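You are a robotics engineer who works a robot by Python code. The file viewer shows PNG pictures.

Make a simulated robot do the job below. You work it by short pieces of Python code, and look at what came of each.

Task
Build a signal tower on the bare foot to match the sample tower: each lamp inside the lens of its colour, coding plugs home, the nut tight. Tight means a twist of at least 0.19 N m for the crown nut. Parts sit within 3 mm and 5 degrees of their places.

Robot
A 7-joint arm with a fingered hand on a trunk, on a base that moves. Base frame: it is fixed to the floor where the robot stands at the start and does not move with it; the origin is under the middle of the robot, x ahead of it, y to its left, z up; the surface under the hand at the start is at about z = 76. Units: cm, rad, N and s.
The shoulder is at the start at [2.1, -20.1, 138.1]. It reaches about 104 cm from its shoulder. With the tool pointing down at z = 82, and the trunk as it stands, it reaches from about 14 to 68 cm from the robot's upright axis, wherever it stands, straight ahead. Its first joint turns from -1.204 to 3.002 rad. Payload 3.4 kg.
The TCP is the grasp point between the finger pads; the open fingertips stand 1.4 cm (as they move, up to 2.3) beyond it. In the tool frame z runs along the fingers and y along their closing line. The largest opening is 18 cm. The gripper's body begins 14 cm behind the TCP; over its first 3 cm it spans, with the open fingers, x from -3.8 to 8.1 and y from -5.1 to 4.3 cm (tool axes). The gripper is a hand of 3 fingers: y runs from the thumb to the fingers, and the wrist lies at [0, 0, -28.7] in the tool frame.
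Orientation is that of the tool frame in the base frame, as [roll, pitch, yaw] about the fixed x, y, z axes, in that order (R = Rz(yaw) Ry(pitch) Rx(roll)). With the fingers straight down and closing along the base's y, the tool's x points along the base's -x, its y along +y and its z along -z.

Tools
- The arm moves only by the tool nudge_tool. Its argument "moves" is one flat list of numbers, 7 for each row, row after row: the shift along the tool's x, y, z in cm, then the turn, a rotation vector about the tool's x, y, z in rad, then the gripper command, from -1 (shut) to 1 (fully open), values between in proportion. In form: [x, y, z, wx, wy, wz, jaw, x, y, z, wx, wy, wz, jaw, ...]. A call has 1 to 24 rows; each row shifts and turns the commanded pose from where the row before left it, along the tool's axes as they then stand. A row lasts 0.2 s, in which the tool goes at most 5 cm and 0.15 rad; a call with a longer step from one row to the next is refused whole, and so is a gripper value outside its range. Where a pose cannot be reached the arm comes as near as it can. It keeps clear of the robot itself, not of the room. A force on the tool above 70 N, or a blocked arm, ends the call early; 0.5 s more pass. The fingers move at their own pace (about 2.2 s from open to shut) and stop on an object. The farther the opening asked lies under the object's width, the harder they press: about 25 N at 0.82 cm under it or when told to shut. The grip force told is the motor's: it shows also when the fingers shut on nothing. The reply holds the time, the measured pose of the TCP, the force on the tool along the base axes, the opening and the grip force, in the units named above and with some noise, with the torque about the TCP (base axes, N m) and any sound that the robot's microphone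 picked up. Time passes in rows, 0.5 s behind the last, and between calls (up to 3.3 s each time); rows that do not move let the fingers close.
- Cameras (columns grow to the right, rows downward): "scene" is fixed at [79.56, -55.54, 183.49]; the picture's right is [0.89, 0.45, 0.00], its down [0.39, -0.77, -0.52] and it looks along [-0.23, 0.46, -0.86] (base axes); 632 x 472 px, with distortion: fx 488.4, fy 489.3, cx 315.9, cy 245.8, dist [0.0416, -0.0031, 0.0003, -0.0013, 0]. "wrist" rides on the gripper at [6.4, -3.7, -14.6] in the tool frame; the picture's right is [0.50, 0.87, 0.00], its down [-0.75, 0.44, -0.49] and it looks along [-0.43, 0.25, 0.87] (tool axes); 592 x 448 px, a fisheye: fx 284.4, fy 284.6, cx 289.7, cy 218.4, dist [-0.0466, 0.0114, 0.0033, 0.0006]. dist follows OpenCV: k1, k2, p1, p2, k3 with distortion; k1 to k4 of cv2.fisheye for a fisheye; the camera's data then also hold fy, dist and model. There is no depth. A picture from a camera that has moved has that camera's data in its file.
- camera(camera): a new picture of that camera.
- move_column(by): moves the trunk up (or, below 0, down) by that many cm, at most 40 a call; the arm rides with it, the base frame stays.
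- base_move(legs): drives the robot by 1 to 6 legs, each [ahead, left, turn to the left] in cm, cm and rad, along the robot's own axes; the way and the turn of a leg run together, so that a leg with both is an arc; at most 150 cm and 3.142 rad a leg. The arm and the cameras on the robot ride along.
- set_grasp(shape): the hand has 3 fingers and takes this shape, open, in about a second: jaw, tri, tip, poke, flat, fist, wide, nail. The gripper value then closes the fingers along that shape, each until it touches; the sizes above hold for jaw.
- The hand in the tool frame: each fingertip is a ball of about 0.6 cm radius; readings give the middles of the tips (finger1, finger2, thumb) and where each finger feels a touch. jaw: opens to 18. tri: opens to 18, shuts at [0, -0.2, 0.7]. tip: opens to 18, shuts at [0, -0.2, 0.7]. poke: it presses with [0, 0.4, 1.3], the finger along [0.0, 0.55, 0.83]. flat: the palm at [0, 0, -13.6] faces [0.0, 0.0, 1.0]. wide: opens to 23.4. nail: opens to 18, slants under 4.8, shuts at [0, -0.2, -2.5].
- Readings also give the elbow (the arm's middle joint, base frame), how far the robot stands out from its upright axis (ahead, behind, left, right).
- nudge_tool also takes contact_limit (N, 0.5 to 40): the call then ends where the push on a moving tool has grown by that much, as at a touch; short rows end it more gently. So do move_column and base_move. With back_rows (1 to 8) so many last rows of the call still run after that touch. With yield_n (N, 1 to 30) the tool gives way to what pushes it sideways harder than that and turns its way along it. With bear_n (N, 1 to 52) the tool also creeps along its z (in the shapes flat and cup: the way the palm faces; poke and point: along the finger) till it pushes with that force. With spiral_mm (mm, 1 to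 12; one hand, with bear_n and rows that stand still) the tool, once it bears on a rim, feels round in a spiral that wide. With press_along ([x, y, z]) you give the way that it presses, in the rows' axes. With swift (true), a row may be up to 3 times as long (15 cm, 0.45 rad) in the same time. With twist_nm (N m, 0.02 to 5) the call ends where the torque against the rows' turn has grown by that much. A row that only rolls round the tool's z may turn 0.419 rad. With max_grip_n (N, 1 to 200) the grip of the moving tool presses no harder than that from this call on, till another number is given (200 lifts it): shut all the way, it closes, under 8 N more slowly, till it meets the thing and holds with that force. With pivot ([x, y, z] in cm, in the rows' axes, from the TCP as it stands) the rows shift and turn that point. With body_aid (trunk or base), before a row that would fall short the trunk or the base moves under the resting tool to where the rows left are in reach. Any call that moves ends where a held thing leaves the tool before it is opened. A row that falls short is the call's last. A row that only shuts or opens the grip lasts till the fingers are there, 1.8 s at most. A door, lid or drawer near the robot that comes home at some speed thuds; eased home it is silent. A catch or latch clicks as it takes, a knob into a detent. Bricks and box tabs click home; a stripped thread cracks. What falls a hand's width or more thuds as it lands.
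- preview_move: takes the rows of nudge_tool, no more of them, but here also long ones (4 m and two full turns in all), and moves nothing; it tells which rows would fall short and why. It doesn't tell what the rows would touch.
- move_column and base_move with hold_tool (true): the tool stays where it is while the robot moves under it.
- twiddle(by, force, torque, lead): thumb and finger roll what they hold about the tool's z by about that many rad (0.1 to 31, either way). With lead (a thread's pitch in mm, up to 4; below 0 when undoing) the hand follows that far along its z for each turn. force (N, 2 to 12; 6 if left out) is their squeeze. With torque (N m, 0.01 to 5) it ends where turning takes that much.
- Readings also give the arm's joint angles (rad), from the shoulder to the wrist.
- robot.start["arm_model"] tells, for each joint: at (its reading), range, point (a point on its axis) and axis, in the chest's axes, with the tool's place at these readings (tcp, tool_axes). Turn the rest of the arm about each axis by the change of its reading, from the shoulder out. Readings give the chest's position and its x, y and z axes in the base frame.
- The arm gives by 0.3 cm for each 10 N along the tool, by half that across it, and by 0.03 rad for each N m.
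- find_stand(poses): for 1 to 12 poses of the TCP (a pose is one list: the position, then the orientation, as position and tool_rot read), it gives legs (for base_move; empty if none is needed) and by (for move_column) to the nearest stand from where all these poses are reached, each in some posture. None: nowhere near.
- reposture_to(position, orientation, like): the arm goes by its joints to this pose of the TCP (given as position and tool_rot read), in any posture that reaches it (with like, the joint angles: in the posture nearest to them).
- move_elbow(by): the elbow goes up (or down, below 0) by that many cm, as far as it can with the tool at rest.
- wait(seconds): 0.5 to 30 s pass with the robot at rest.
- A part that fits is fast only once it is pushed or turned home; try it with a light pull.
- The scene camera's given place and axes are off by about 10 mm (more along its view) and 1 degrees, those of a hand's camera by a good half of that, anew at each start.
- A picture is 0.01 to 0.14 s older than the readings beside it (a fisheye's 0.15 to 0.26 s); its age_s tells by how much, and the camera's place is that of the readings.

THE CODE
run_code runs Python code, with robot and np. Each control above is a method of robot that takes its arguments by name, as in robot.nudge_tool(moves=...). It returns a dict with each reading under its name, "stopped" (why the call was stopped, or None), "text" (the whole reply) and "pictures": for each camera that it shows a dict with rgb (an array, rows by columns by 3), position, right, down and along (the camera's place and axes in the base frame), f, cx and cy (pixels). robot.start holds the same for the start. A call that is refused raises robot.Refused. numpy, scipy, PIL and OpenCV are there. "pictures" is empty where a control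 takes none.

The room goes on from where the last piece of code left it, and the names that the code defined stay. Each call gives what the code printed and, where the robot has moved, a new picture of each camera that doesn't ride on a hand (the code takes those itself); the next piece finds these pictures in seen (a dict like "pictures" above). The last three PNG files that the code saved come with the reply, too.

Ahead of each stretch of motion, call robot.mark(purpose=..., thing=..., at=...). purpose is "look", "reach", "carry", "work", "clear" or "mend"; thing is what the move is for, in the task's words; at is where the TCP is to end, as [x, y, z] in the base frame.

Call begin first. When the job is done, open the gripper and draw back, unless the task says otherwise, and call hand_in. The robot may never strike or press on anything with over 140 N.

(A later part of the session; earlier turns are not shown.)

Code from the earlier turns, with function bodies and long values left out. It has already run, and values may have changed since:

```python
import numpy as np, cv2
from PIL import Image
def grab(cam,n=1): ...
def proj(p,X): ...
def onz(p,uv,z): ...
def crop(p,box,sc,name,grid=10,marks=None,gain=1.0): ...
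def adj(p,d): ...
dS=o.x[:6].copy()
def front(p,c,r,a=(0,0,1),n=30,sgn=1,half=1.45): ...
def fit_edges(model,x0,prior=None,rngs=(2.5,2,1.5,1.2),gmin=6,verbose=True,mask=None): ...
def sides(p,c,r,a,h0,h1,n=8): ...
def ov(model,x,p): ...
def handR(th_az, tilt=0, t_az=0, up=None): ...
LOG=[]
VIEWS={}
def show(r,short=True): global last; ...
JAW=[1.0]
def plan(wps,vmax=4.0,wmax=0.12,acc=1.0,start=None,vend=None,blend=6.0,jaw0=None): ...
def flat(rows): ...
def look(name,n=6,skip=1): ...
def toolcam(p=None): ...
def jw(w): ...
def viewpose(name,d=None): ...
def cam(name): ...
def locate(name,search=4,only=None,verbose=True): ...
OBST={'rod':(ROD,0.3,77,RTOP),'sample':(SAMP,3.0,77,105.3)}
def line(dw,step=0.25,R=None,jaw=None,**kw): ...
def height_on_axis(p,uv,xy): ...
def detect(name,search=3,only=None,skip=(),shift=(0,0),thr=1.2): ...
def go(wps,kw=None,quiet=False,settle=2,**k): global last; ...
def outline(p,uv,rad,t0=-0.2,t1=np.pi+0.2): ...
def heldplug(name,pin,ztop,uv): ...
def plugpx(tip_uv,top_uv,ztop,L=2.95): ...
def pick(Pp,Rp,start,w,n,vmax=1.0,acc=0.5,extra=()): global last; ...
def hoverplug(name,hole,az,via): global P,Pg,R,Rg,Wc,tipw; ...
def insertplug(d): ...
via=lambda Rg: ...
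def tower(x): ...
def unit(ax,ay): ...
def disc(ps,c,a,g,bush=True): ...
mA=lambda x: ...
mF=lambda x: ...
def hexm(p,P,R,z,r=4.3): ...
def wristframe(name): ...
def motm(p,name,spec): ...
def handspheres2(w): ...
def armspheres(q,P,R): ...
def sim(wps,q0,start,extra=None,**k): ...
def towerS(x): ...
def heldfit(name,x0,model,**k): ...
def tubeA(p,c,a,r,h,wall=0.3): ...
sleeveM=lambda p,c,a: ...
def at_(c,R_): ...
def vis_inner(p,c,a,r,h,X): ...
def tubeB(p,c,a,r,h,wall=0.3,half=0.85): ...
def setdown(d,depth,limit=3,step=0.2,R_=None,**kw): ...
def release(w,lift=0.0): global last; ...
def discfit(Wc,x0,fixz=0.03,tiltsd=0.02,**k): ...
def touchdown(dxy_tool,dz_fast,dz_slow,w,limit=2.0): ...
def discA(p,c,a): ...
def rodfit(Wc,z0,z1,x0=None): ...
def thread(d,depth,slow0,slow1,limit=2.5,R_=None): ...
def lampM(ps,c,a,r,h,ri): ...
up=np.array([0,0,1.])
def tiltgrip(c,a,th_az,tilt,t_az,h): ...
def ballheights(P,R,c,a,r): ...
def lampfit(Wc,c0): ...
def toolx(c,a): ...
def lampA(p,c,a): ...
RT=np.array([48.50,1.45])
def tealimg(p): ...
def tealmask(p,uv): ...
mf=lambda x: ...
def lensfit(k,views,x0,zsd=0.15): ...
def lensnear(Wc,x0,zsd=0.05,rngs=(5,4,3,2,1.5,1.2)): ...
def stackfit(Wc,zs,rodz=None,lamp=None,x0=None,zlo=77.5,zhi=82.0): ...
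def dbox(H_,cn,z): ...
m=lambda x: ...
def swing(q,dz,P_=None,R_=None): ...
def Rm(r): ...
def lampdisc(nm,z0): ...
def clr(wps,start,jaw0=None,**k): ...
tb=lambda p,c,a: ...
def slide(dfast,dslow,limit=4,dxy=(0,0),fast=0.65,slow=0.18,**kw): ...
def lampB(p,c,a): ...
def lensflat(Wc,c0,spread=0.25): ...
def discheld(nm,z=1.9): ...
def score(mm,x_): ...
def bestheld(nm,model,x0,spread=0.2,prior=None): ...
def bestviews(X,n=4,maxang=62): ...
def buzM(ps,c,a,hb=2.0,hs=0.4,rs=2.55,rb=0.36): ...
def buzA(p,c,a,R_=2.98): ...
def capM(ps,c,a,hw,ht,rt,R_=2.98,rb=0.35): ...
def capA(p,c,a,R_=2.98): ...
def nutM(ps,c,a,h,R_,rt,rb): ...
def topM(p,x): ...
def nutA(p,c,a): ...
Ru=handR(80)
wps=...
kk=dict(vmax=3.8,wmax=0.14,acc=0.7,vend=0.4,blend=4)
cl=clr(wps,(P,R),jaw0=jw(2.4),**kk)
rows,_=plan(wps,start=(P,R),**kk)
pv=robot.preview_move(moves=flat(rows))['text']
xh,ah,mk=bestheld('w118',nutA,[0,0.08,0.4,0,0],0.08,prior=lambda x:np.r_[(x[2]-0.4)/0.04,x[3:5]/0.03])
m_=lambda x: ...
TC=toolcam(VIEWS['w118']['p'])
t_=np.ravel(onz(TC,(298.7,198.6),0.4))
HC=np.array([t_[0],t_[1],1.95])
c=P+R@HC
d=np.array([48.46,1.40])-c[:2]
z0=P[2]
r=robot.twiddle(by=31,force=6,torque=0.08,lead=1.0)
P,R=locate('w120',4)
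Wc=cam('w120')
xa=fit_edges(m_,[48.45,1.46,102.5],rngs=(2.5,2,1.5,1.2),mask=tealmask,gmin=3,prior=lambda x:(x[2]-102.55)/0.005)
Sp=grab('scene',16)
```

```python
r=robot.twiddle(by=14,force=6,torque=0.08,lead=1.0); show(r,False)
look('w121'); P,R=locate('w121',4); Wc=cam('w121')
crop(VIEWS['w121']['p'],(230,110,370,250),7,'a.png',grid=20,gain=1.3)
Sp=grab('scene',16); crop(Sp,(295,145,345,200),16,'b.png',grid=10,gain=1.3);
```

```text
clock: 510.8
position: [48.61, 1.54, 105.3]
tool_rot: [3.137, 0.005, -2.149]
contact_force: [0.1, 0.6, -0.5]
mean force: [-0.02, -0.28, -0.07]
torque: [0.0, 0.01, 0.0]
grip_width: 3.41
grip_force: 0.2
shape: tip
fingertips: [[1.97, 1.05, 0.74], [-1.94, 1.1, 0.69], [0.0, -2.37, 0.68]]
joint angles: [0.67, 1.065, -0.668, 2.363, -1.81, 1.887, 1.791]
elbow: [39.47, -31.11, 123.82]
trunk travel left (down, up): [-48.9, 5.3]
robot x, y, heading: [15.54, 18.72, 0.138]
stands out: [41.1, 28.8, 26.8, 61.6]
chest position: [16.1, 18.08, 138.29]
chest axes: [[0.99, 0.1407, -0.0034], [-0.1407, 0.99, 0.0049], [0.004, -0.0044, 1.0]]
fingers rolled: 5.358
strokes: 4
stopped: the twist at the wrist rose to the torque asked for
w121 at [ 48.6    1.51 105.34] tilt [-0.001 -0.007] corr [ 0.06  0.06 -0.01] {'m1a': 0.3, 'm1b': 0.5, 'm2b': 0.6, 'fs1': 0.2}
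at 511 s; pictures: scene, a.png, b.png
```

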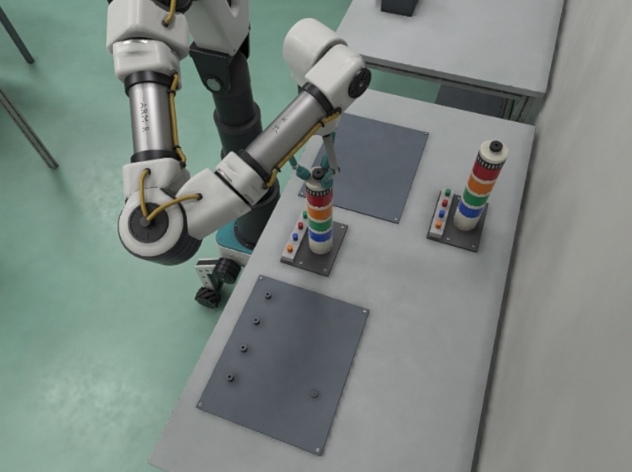

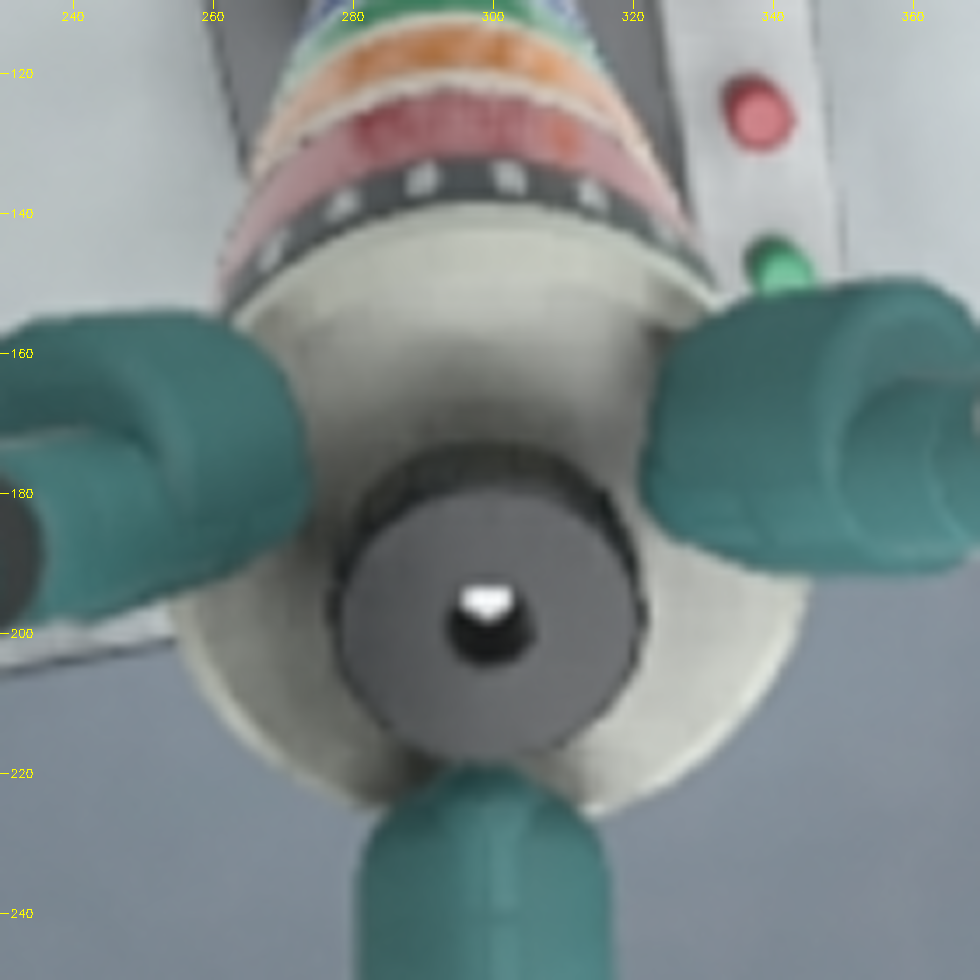

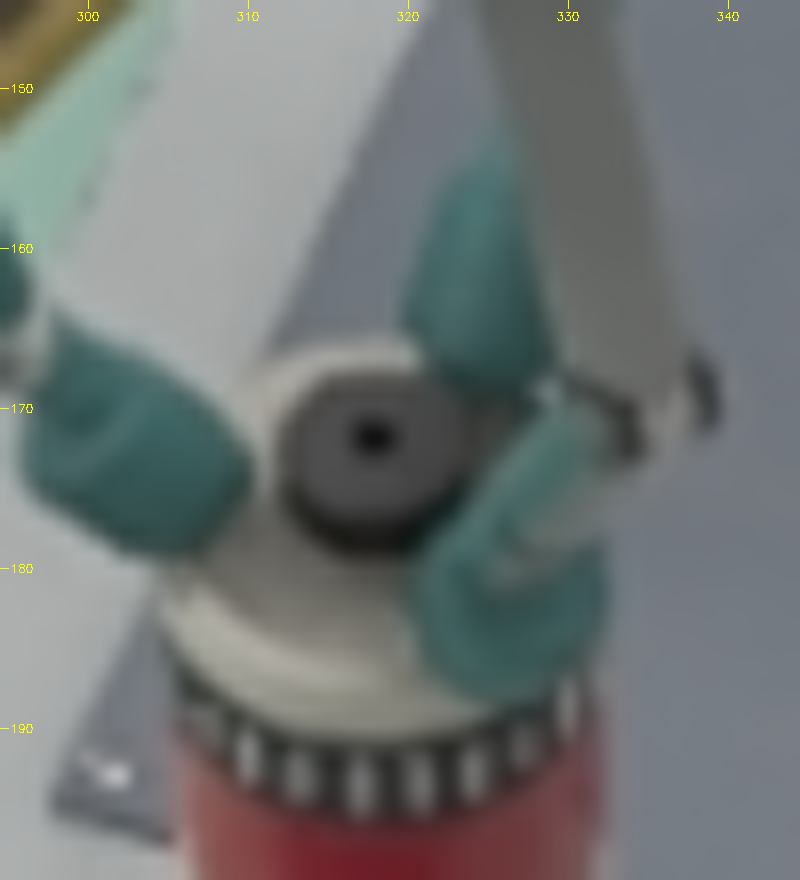

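```python
TC=toolcam(VIEWS['w121']['p']); t_=np.ravel(onz(TC,(299.4,198.8),P[2]-105.25)); print(t_)
dd=np.clip(t_[:2]-[0,0.05],-0.15,0.15)
rows=[[dd[0],dd[1],-0.3,0,0,-0.15,jw(3.5)],[0,0,0,0,0,-0.3,jw(3.5)],[0,0,0,0,0,-0.3,jw(3.5)],[0,0,0,0,0,-0.15,jw(3.5)],[0,0,0,0,0,0,jw(3.5)],[0,0,0,0,0,0,jw(3.5)],[0,0,0,0,0,0,-1],[0,0,0,0,0,0,-1]]
rows[0][5]=-0.14
r=robot.nudge_tool(moves=flat(rows),max_grip_n=16); JAW[0]=-1; show(r)
assert not r['stopped'] and r['grip_force']>10 and np.linalg.norm(r['contact_force'])<10
yaw0=r['tool_rot'][2]
r=robot.nudge_tool(moves=flat([[0,0,0,0,0,0.045,-1]]*24),twist_nm=0.25); show(r); print('turned',yaw0-r['tool_rot'][2])
```

```text
[ 0.15124213 -0.01805547  0.09494202]
clock: 513.6
position: [48.51, 1.23, 105.63]
tool_rot: [-3.138, 0.006, -1.264]
contact_force: [0.9, -0.1, -0.2]
mean force: [0.03, 0.26, 0.2]
torque: [0.01, 0.02, -0.01]
grip_width: 2.22
grip_force: 10.7
fingertips: [[1.3, 0.8, 0.72], [-1.5, 0.87, 0.65], [0.0, -1.8, 0.76]]
touch: [[0.98, 0.59, 0.71], [-1.24, 0.73, 0.73], [-0.18, -1.33, 0.64]]
joint angles: [0.761, 1.117, -0.773, 2.368, -1.778, 1.824, 0.922]
elbow: [39.88, -32.13, 126.14]
joints allow a turn about the tool's z of: [2.094, -3.84]
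trunk travel left (down, up): [-48.9, 5.3]
clock: 519.7
position: [48.39, 1.38, 105.62]
tool_rot: [3.138, 0.009, -2.334]
contact_force: [-3.2, 1.1, 0.2]
torque: [0.0, -0.01, 0.19]
grip_width: 2.27
grip_force: 15.6
fingertips: [[1.34, 0.81, 0.59], [-1.39, 0.95, 0.71], [-0.03, -1.54, 0.71]]
touch: [[0.97, 0.57, 0.69], [-1.21, 0.73, 0.69], [-0.07, -1.27, 0.75]]
joint angles: [0.754, 1.115, -0.766, 2.37, -1.78, 1.824, 1.991]
elbow: [39.75, -31.86, 126.11]
joints allow a turn about the tool's z of: [1.047, -4.887]
trunk travel left (down, up): [-48.9, 5.3]
turned 1.07
at 520 s; pictures: scene
```

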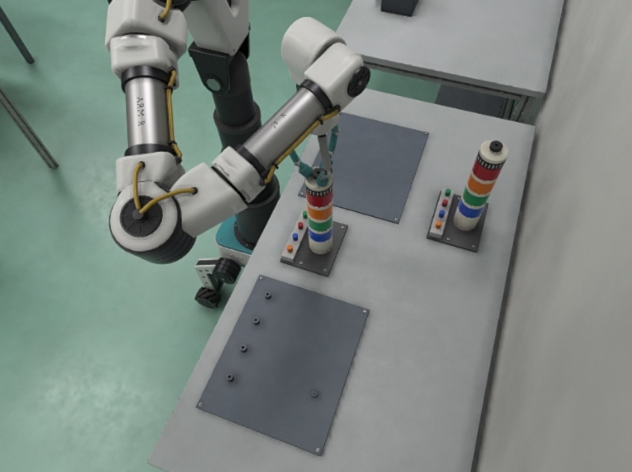

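```python
look('w122'); Sp2=grab('scene',16)
a1=crop(Sp,(298,160,338,205),14,None,grid=10,gain=1.3); a2=crop(Sp2,(298,160,338,205),14,None,grid=10,gain=1.3)
yaw0=r['tool_rot'][2]
r=robot.nudge_tool(moves=flat([[0,0,0,0,0,0.04,-1]]*18),twist_nm=0.08); show(r); print('turned',yaw0-r['tool_rot'][2])
look('w123'); Sp3=grab('scene',16); a3=crop(Sp3,(298,160,338,205),14,None,grid=10,gain=1.3)
Image.fromarray(np.hstack([a1,a2,a3])).save('a.png')
Image.fromarray(np.hstack([crop(VIEWS[n]['p'],(255,125,345,235),8,None,grid=20,gain=1.8) for n in('w122','w123')])).save('b.png')
```

```text
clock: 523.8
position: [48.42, 1.43, 105.62]
tool_rot: [3.131, -0.001, -3.054]
contact_force: [-2.0, 3.4, 0.2]
torque: [0.04, -0.02, 0.22]
grip_width: 2.26
grip_force: 16.0
fingertips: [[1.37, 0.8, 0.64], [-1.39, 0.95, 0.71], [-0.02, -1.64, 0.55]]
touch: [[1.06, 0.59, 0.69], [-1.14, 0.87, 0.67], [-0.02, -1.22, 0.67]]
joint angles: [0.737, 1.108, -0.744, 2.365, -1.777, 1.836, 2.707]
elbow: [39.7, -32.14, 125.78]
joints allow a turn about the tool's z of: [0.349, -5.76]
trunk travel left (down, up): [-48.9, 5.3]
turned 0.7199999999999998
at 524 s; pictures: scene, a.png, b.png
```

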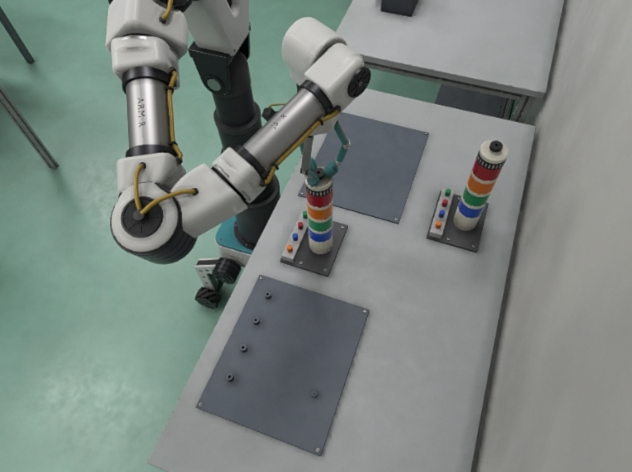

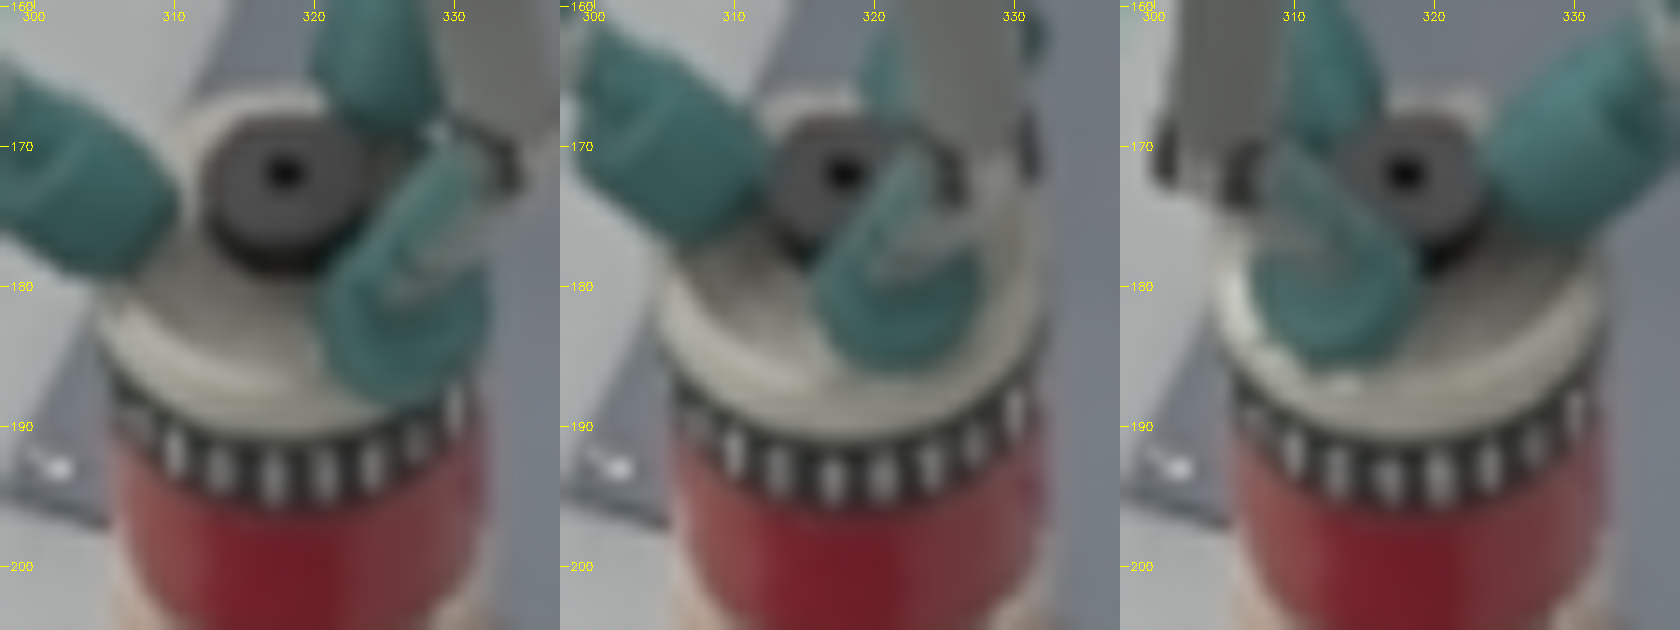

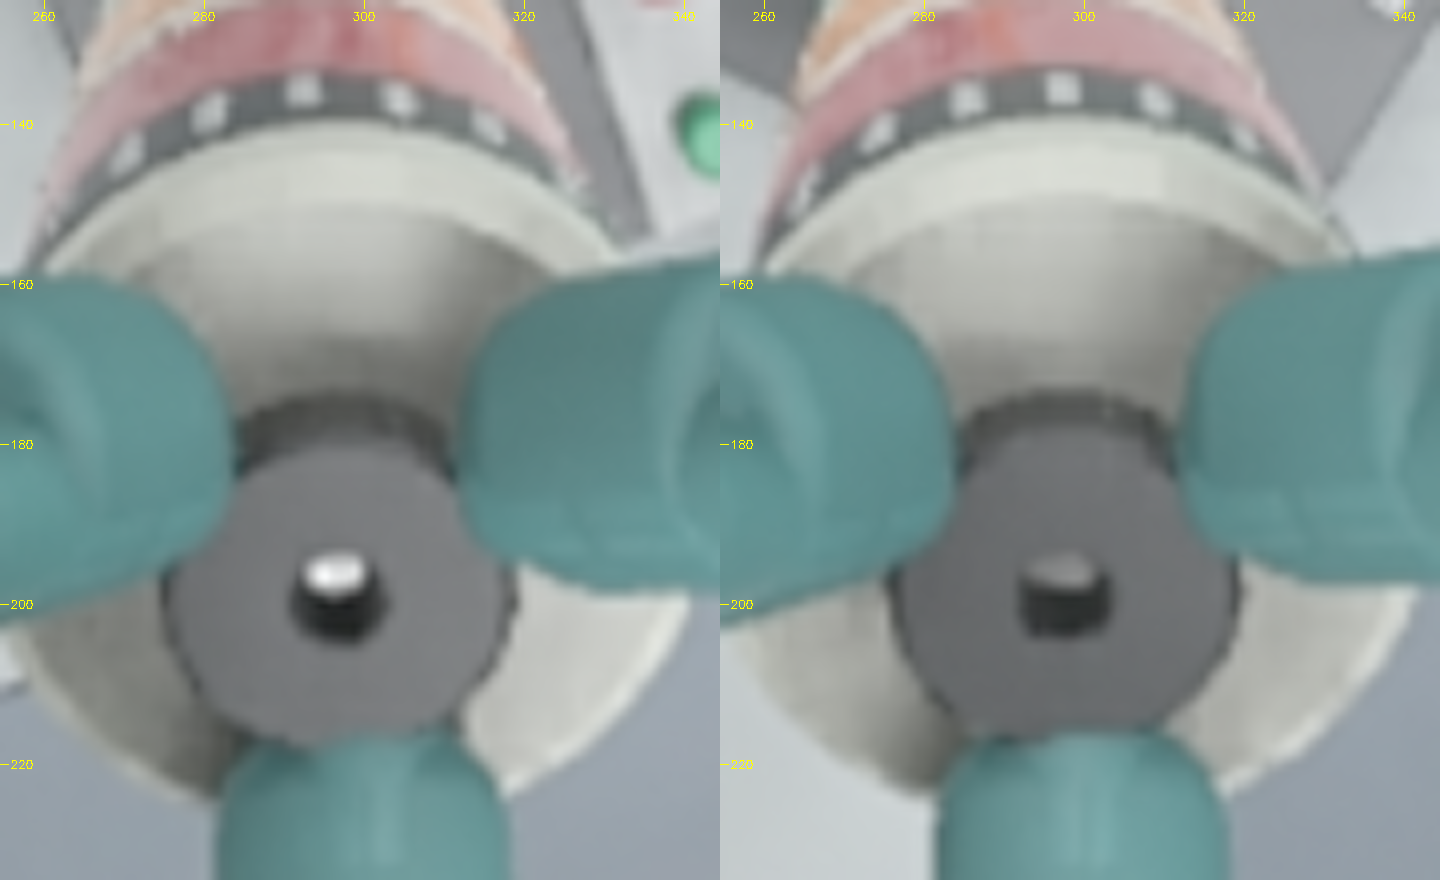

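```python
rc=robot.camera(camera='wrist'); print([k_ for k_ in rc if k_!='pictures']); print(rc['text'][:600])
if 'torque' in rc:
    T=np.array([robot.camera(camera='wrist')['torque'] for i in range(20)]); print(T.mean(0),T.std(0))
T0=np.array([r_['torque'] for r_ in LOG[-40:] if 'torque' in r_ and r_['grip_force']<1]); print('free torque',T0.mean(0),T0.std(0))
```

```text
['stopped', 'text', 'taken']
taken
free torque [ 0.00294118 -0.         -0.00235294] [0.01741017 0.0153393  0.01476459]
at 524 s; pictures: none, as the robot has not moved
```

```python
yaw0=r['tool_rot'][2]
r=robot.nudge_tool(moves=flat([[0,0,0,0,0,0,-1]]*2+[[0,0,0,0,0,0.02,-1]]*12),twist_nm=0.08,max_grip_n=24); show(r); print('turned',yaw0-r['tool_rot'][2])
look('w124')
Image.fromarray(np.hstack([crop(VIEWS[n]['p'],(265,160,335,230),10,None,grid=20,gain=2.0) for n in('w123','w124')])).save('b.png')
```

```text
clock: 526.9
position: [48.42, 1.43, 105.6]
tool_rot: [3.132, 0.003, 2.99]
contact_force: [-3.5, 3.9, -0.6]
torque: [0.01, 0.01, 0.28]
grip_width: 2.26
grip_force: 23.8
fingertips: [[1.28, 0.77, 0.66], [-1.39, 0.95, 0.71], [-0.02, -1.64, 0.55]]
touch: [[1.13, 0.74, 0.66], [-1.12, 0.82, 0.76], [-0.02, -1.31, 0.62]]
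joint angles: [0.723, 1.103, -0.726, 2.368, -1.784, 1.843, 2.944]
elbow: [39.95, -31.42, 125.31]
joints allow a turn about the tool's z of: [0.0, -5.934]
trunk travel left (down, up): [-48.9, 5.3]
turned -6.0440000000000005
at 527 s; pictures: scene, b.png
```

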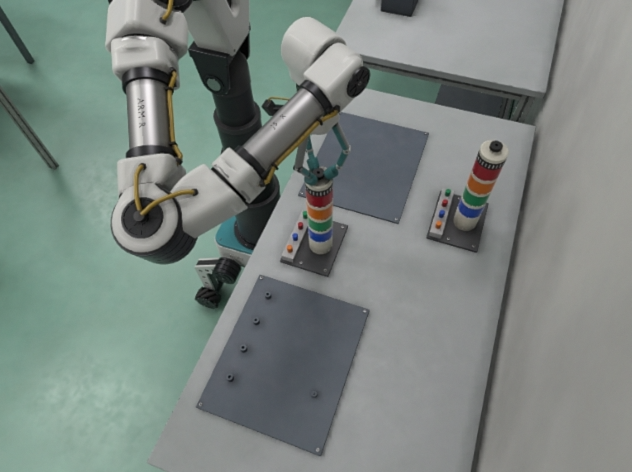

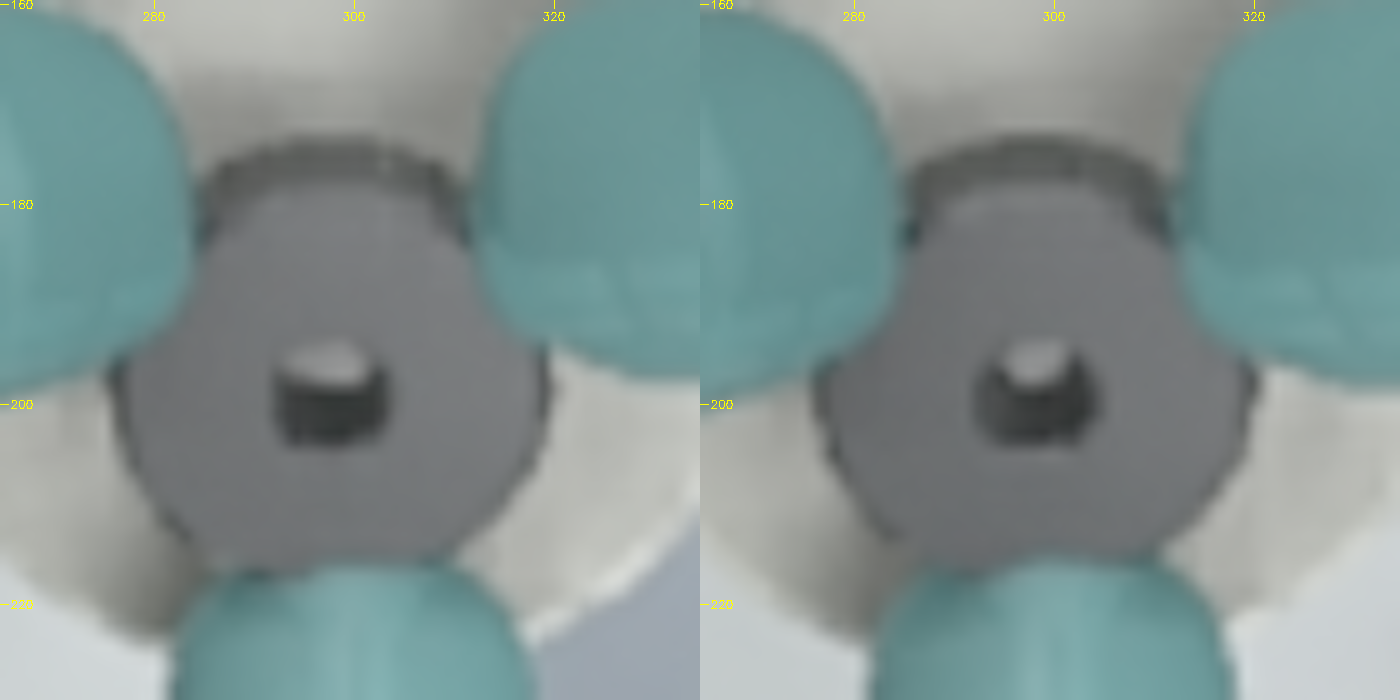

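```python
P,R=viewpose('w124'); OBST['nut']=(np.array(RT),1.4,103,105.35)
thn=np.degrees(np.arctan2(-R[1,1],-R[0,1])); print(thn)
wps=[(P+np.array([0,0,5]),None,None),(np.array([52,15,115]),handR(thn+35),jw(10))]
kk=dict(vmax=3.0,wmax=0.12,acc=0.7,blend=3)
sim(wps,last['joint angles'],(P,R),jaw0=jw(6),**kk)
rows,_=plan(wps,start=(P,R),jaw0=jw(6),**kk); pv=robot.preview_move(moves=flat(rows))['text']; print(pv); assert pv.startswith('every row is in reach')
robot.mark(purpose='clear',thing='crown nut',at=[52.0,15.0,115.0])
r=release(6.0); print(r['torque'],r.get('heard'))
assert r['grip_width']>5
r=go(wps,start=(P,R),**kk)
look('w125'); P,R=locate('w125',4)
Sp=grab('scene',32); Sc=adj(Sp,dS)
a1=crop(Sp,(272,155,357,280),8,None,grid=20,gain=1.3); a2=crop(Sp,(422,130,517,255),8,None,grid=20,gain=1.3); Image.fromarray(np.hstack([a1,a2])).save('b.png')
crop(VIEWS['w125']['p'],(0,0,592,448),2,'a.png',grid=50,gain=1.2);
```

```text
-98.78711113196972
11 rows {'hand-rod': (2.8, 0), 'hand-stack': (1.4, 0), 'hand-lamp': (5.4, 0), 'hand-nut': (1.6, 0)} q [ 1.22  0.66 -1.    2.13 -1.63  2.01  2.64] margin [1.7 1.1 1.6 0.2 1.1 0.  0. ] elbow [ 54. -17. 129.] err 0.0
every row is in reach
fingertips at the last pose, as now bent (base frame): [[50.7, 15.0, 114.4], [53.1, 16.3, 114.3], [52.9, 13.4, 114.4]]
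released 5.92 [-0.5, 0.8, -0.4] [48.48, 1.33, 105.61] None None
[-0.03, -0.05, 0.01] None
13 rows; stopped None
clock: 531.6
position: [52.16, 14.7, 114.94]
tool_rot: [-3.142, -0.002, -2.694]
contact_force: [-0.1, -1.1, -0.8]
mean force: [-0.06, 0.15, -0.4]
torque: [0.01, 0.0, 0.01]
grip_width: 9.99
grip_force: 0.0
fingertips: [[4.89, 2.83, 0.67], [-4.81, 2.83, 0.74], [-0.08, -5.68, 0.72]]
joint angles: [1.513, 0.73, -1.346, 2.131, -1.51, 1.758, 2.669]
elbow: [54.27, -19.58, 137.26]
joints allow a turn about the tool's z of: [0.349, -5.585]
trunk travel left (down, up): [-48.8, 5.4]
w125 at [ 52.13  14.74 114.98] tilt [0.002 0.003] corr [ 0.04 -0.19  0.  ] {'m1b': 0.4, 'm2a': 0.3, 'm2b': 0.3, 'fs2': 0.1, 'fs3': 0.1}
at 532 s; pictures: scene, b.png, a.png
```

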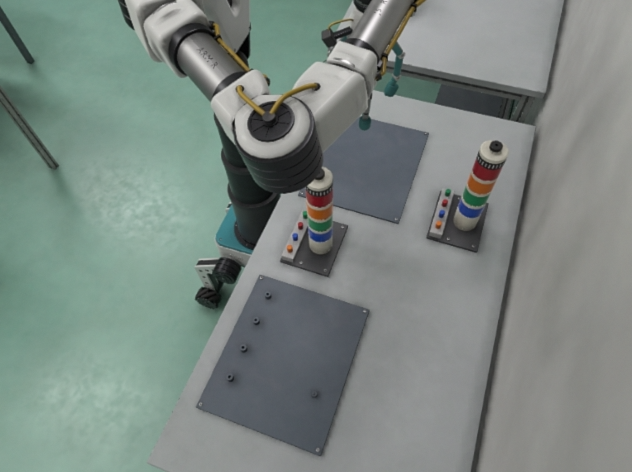

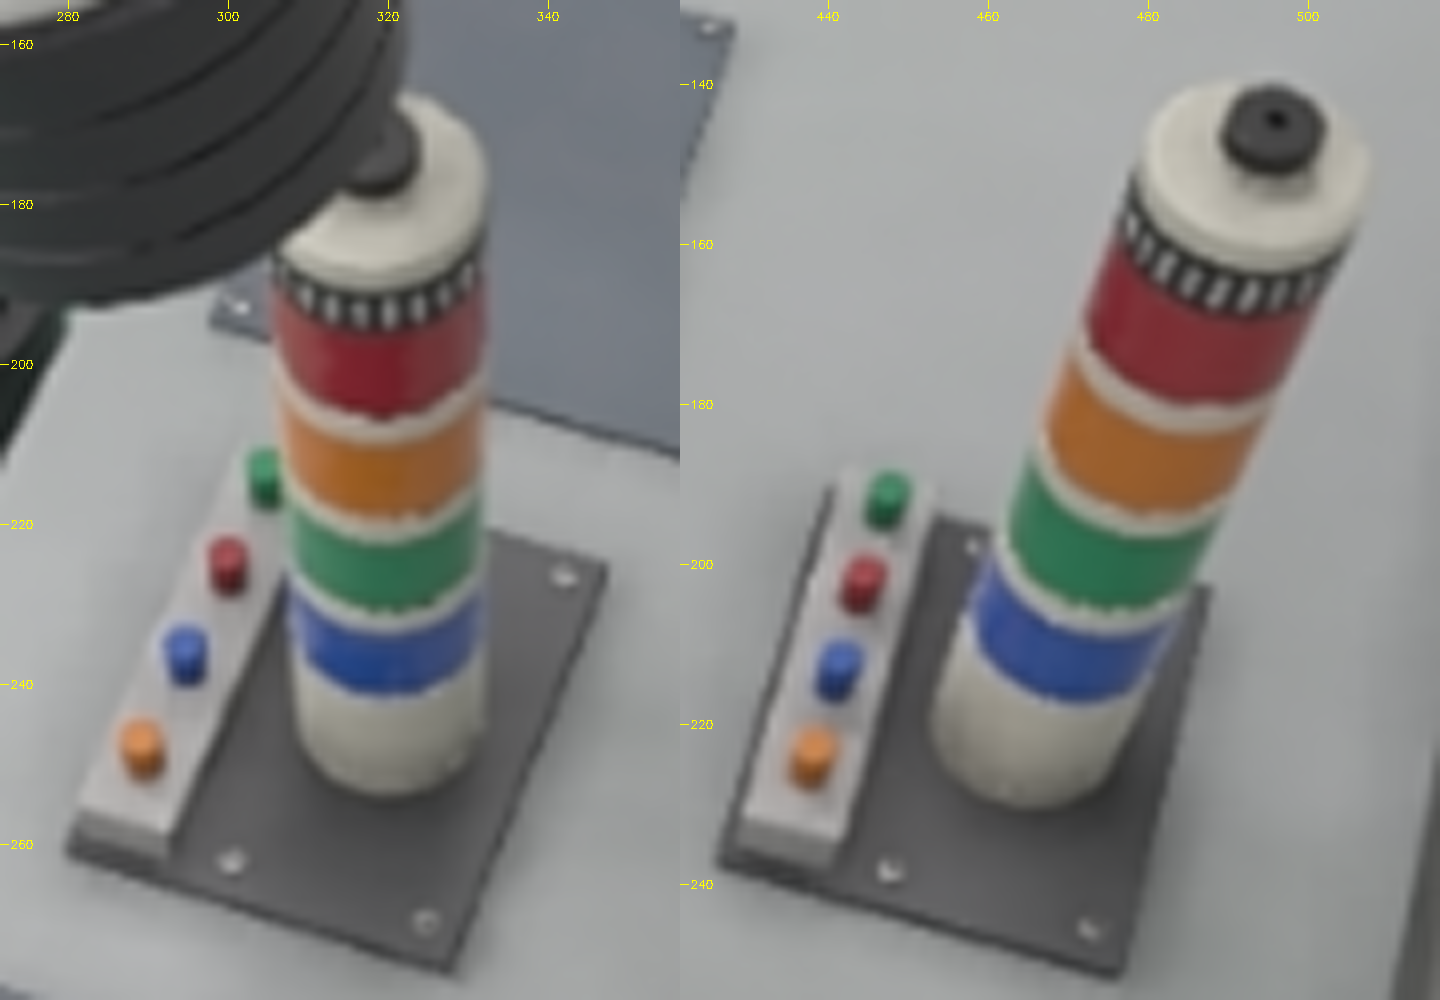

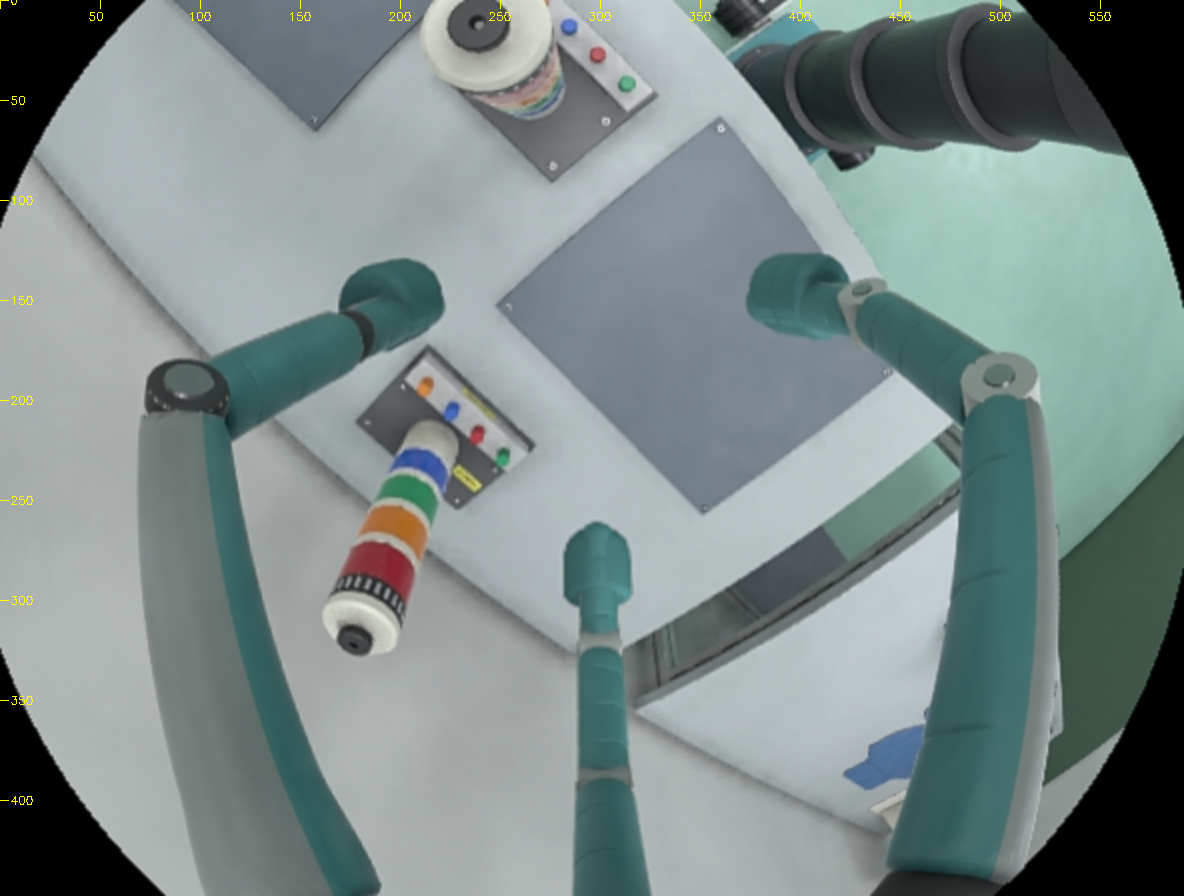

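```python
zs0=np.array([82.55,86.2,87.35,91.0,92.15,95.8,96.95,100.6,102.55])
for nm,xy in(('built',RT),('sample',(78.98,24.06))):
    m_=lambda x:[(Sc,front(Sc,np.array([x[0],x[1],z]),2.98,up,24,half=0.9)) for z in [76.75,*x[2:]]]+[(Sc,q_) for q_ in sides(Sc,np.array([x[0],x[1],0]),2.98,up,83,100)]
    x_=fit_edges(m_,[*xy,*zs0],rngs=(1.5,1.2,1.0),verbose=False); print(nm,x_[:2].round(2),(x_[2:]-x_[2]).round(2),x_[2].round(2))
print([(r_['clock'],r_['heard']) for r_ in LOG if r_.get('heard')])
print('largest force',max(np.linalg.norm(r_['contact_force']) for r_ in LOG if 'contact_force' in r_))
```

```text
built [48.49  1.55] [ 0.    3.54  4.75  8.32  9.51 13.16 14.34 17.98 20.  ] 82.53
sample [78.98 24.34] [ 0.    3.56  4.75  8.39  9.45 13.17 14.3  17.97 19.98] 82.59
[(44.0, 'snap'), (50.8, 'snap'), (67.8, 'snap'), (84.4, 'snap'), (146.3, 'snap'), (214.6, 'snap'), (275.5, 'snap'), (337.1, 'snap')]
largest force 18.31447514945487
at 532 s; pictures: none, as the robot has not moved
```

Request:
hand_in()

```text
Handed in.
```

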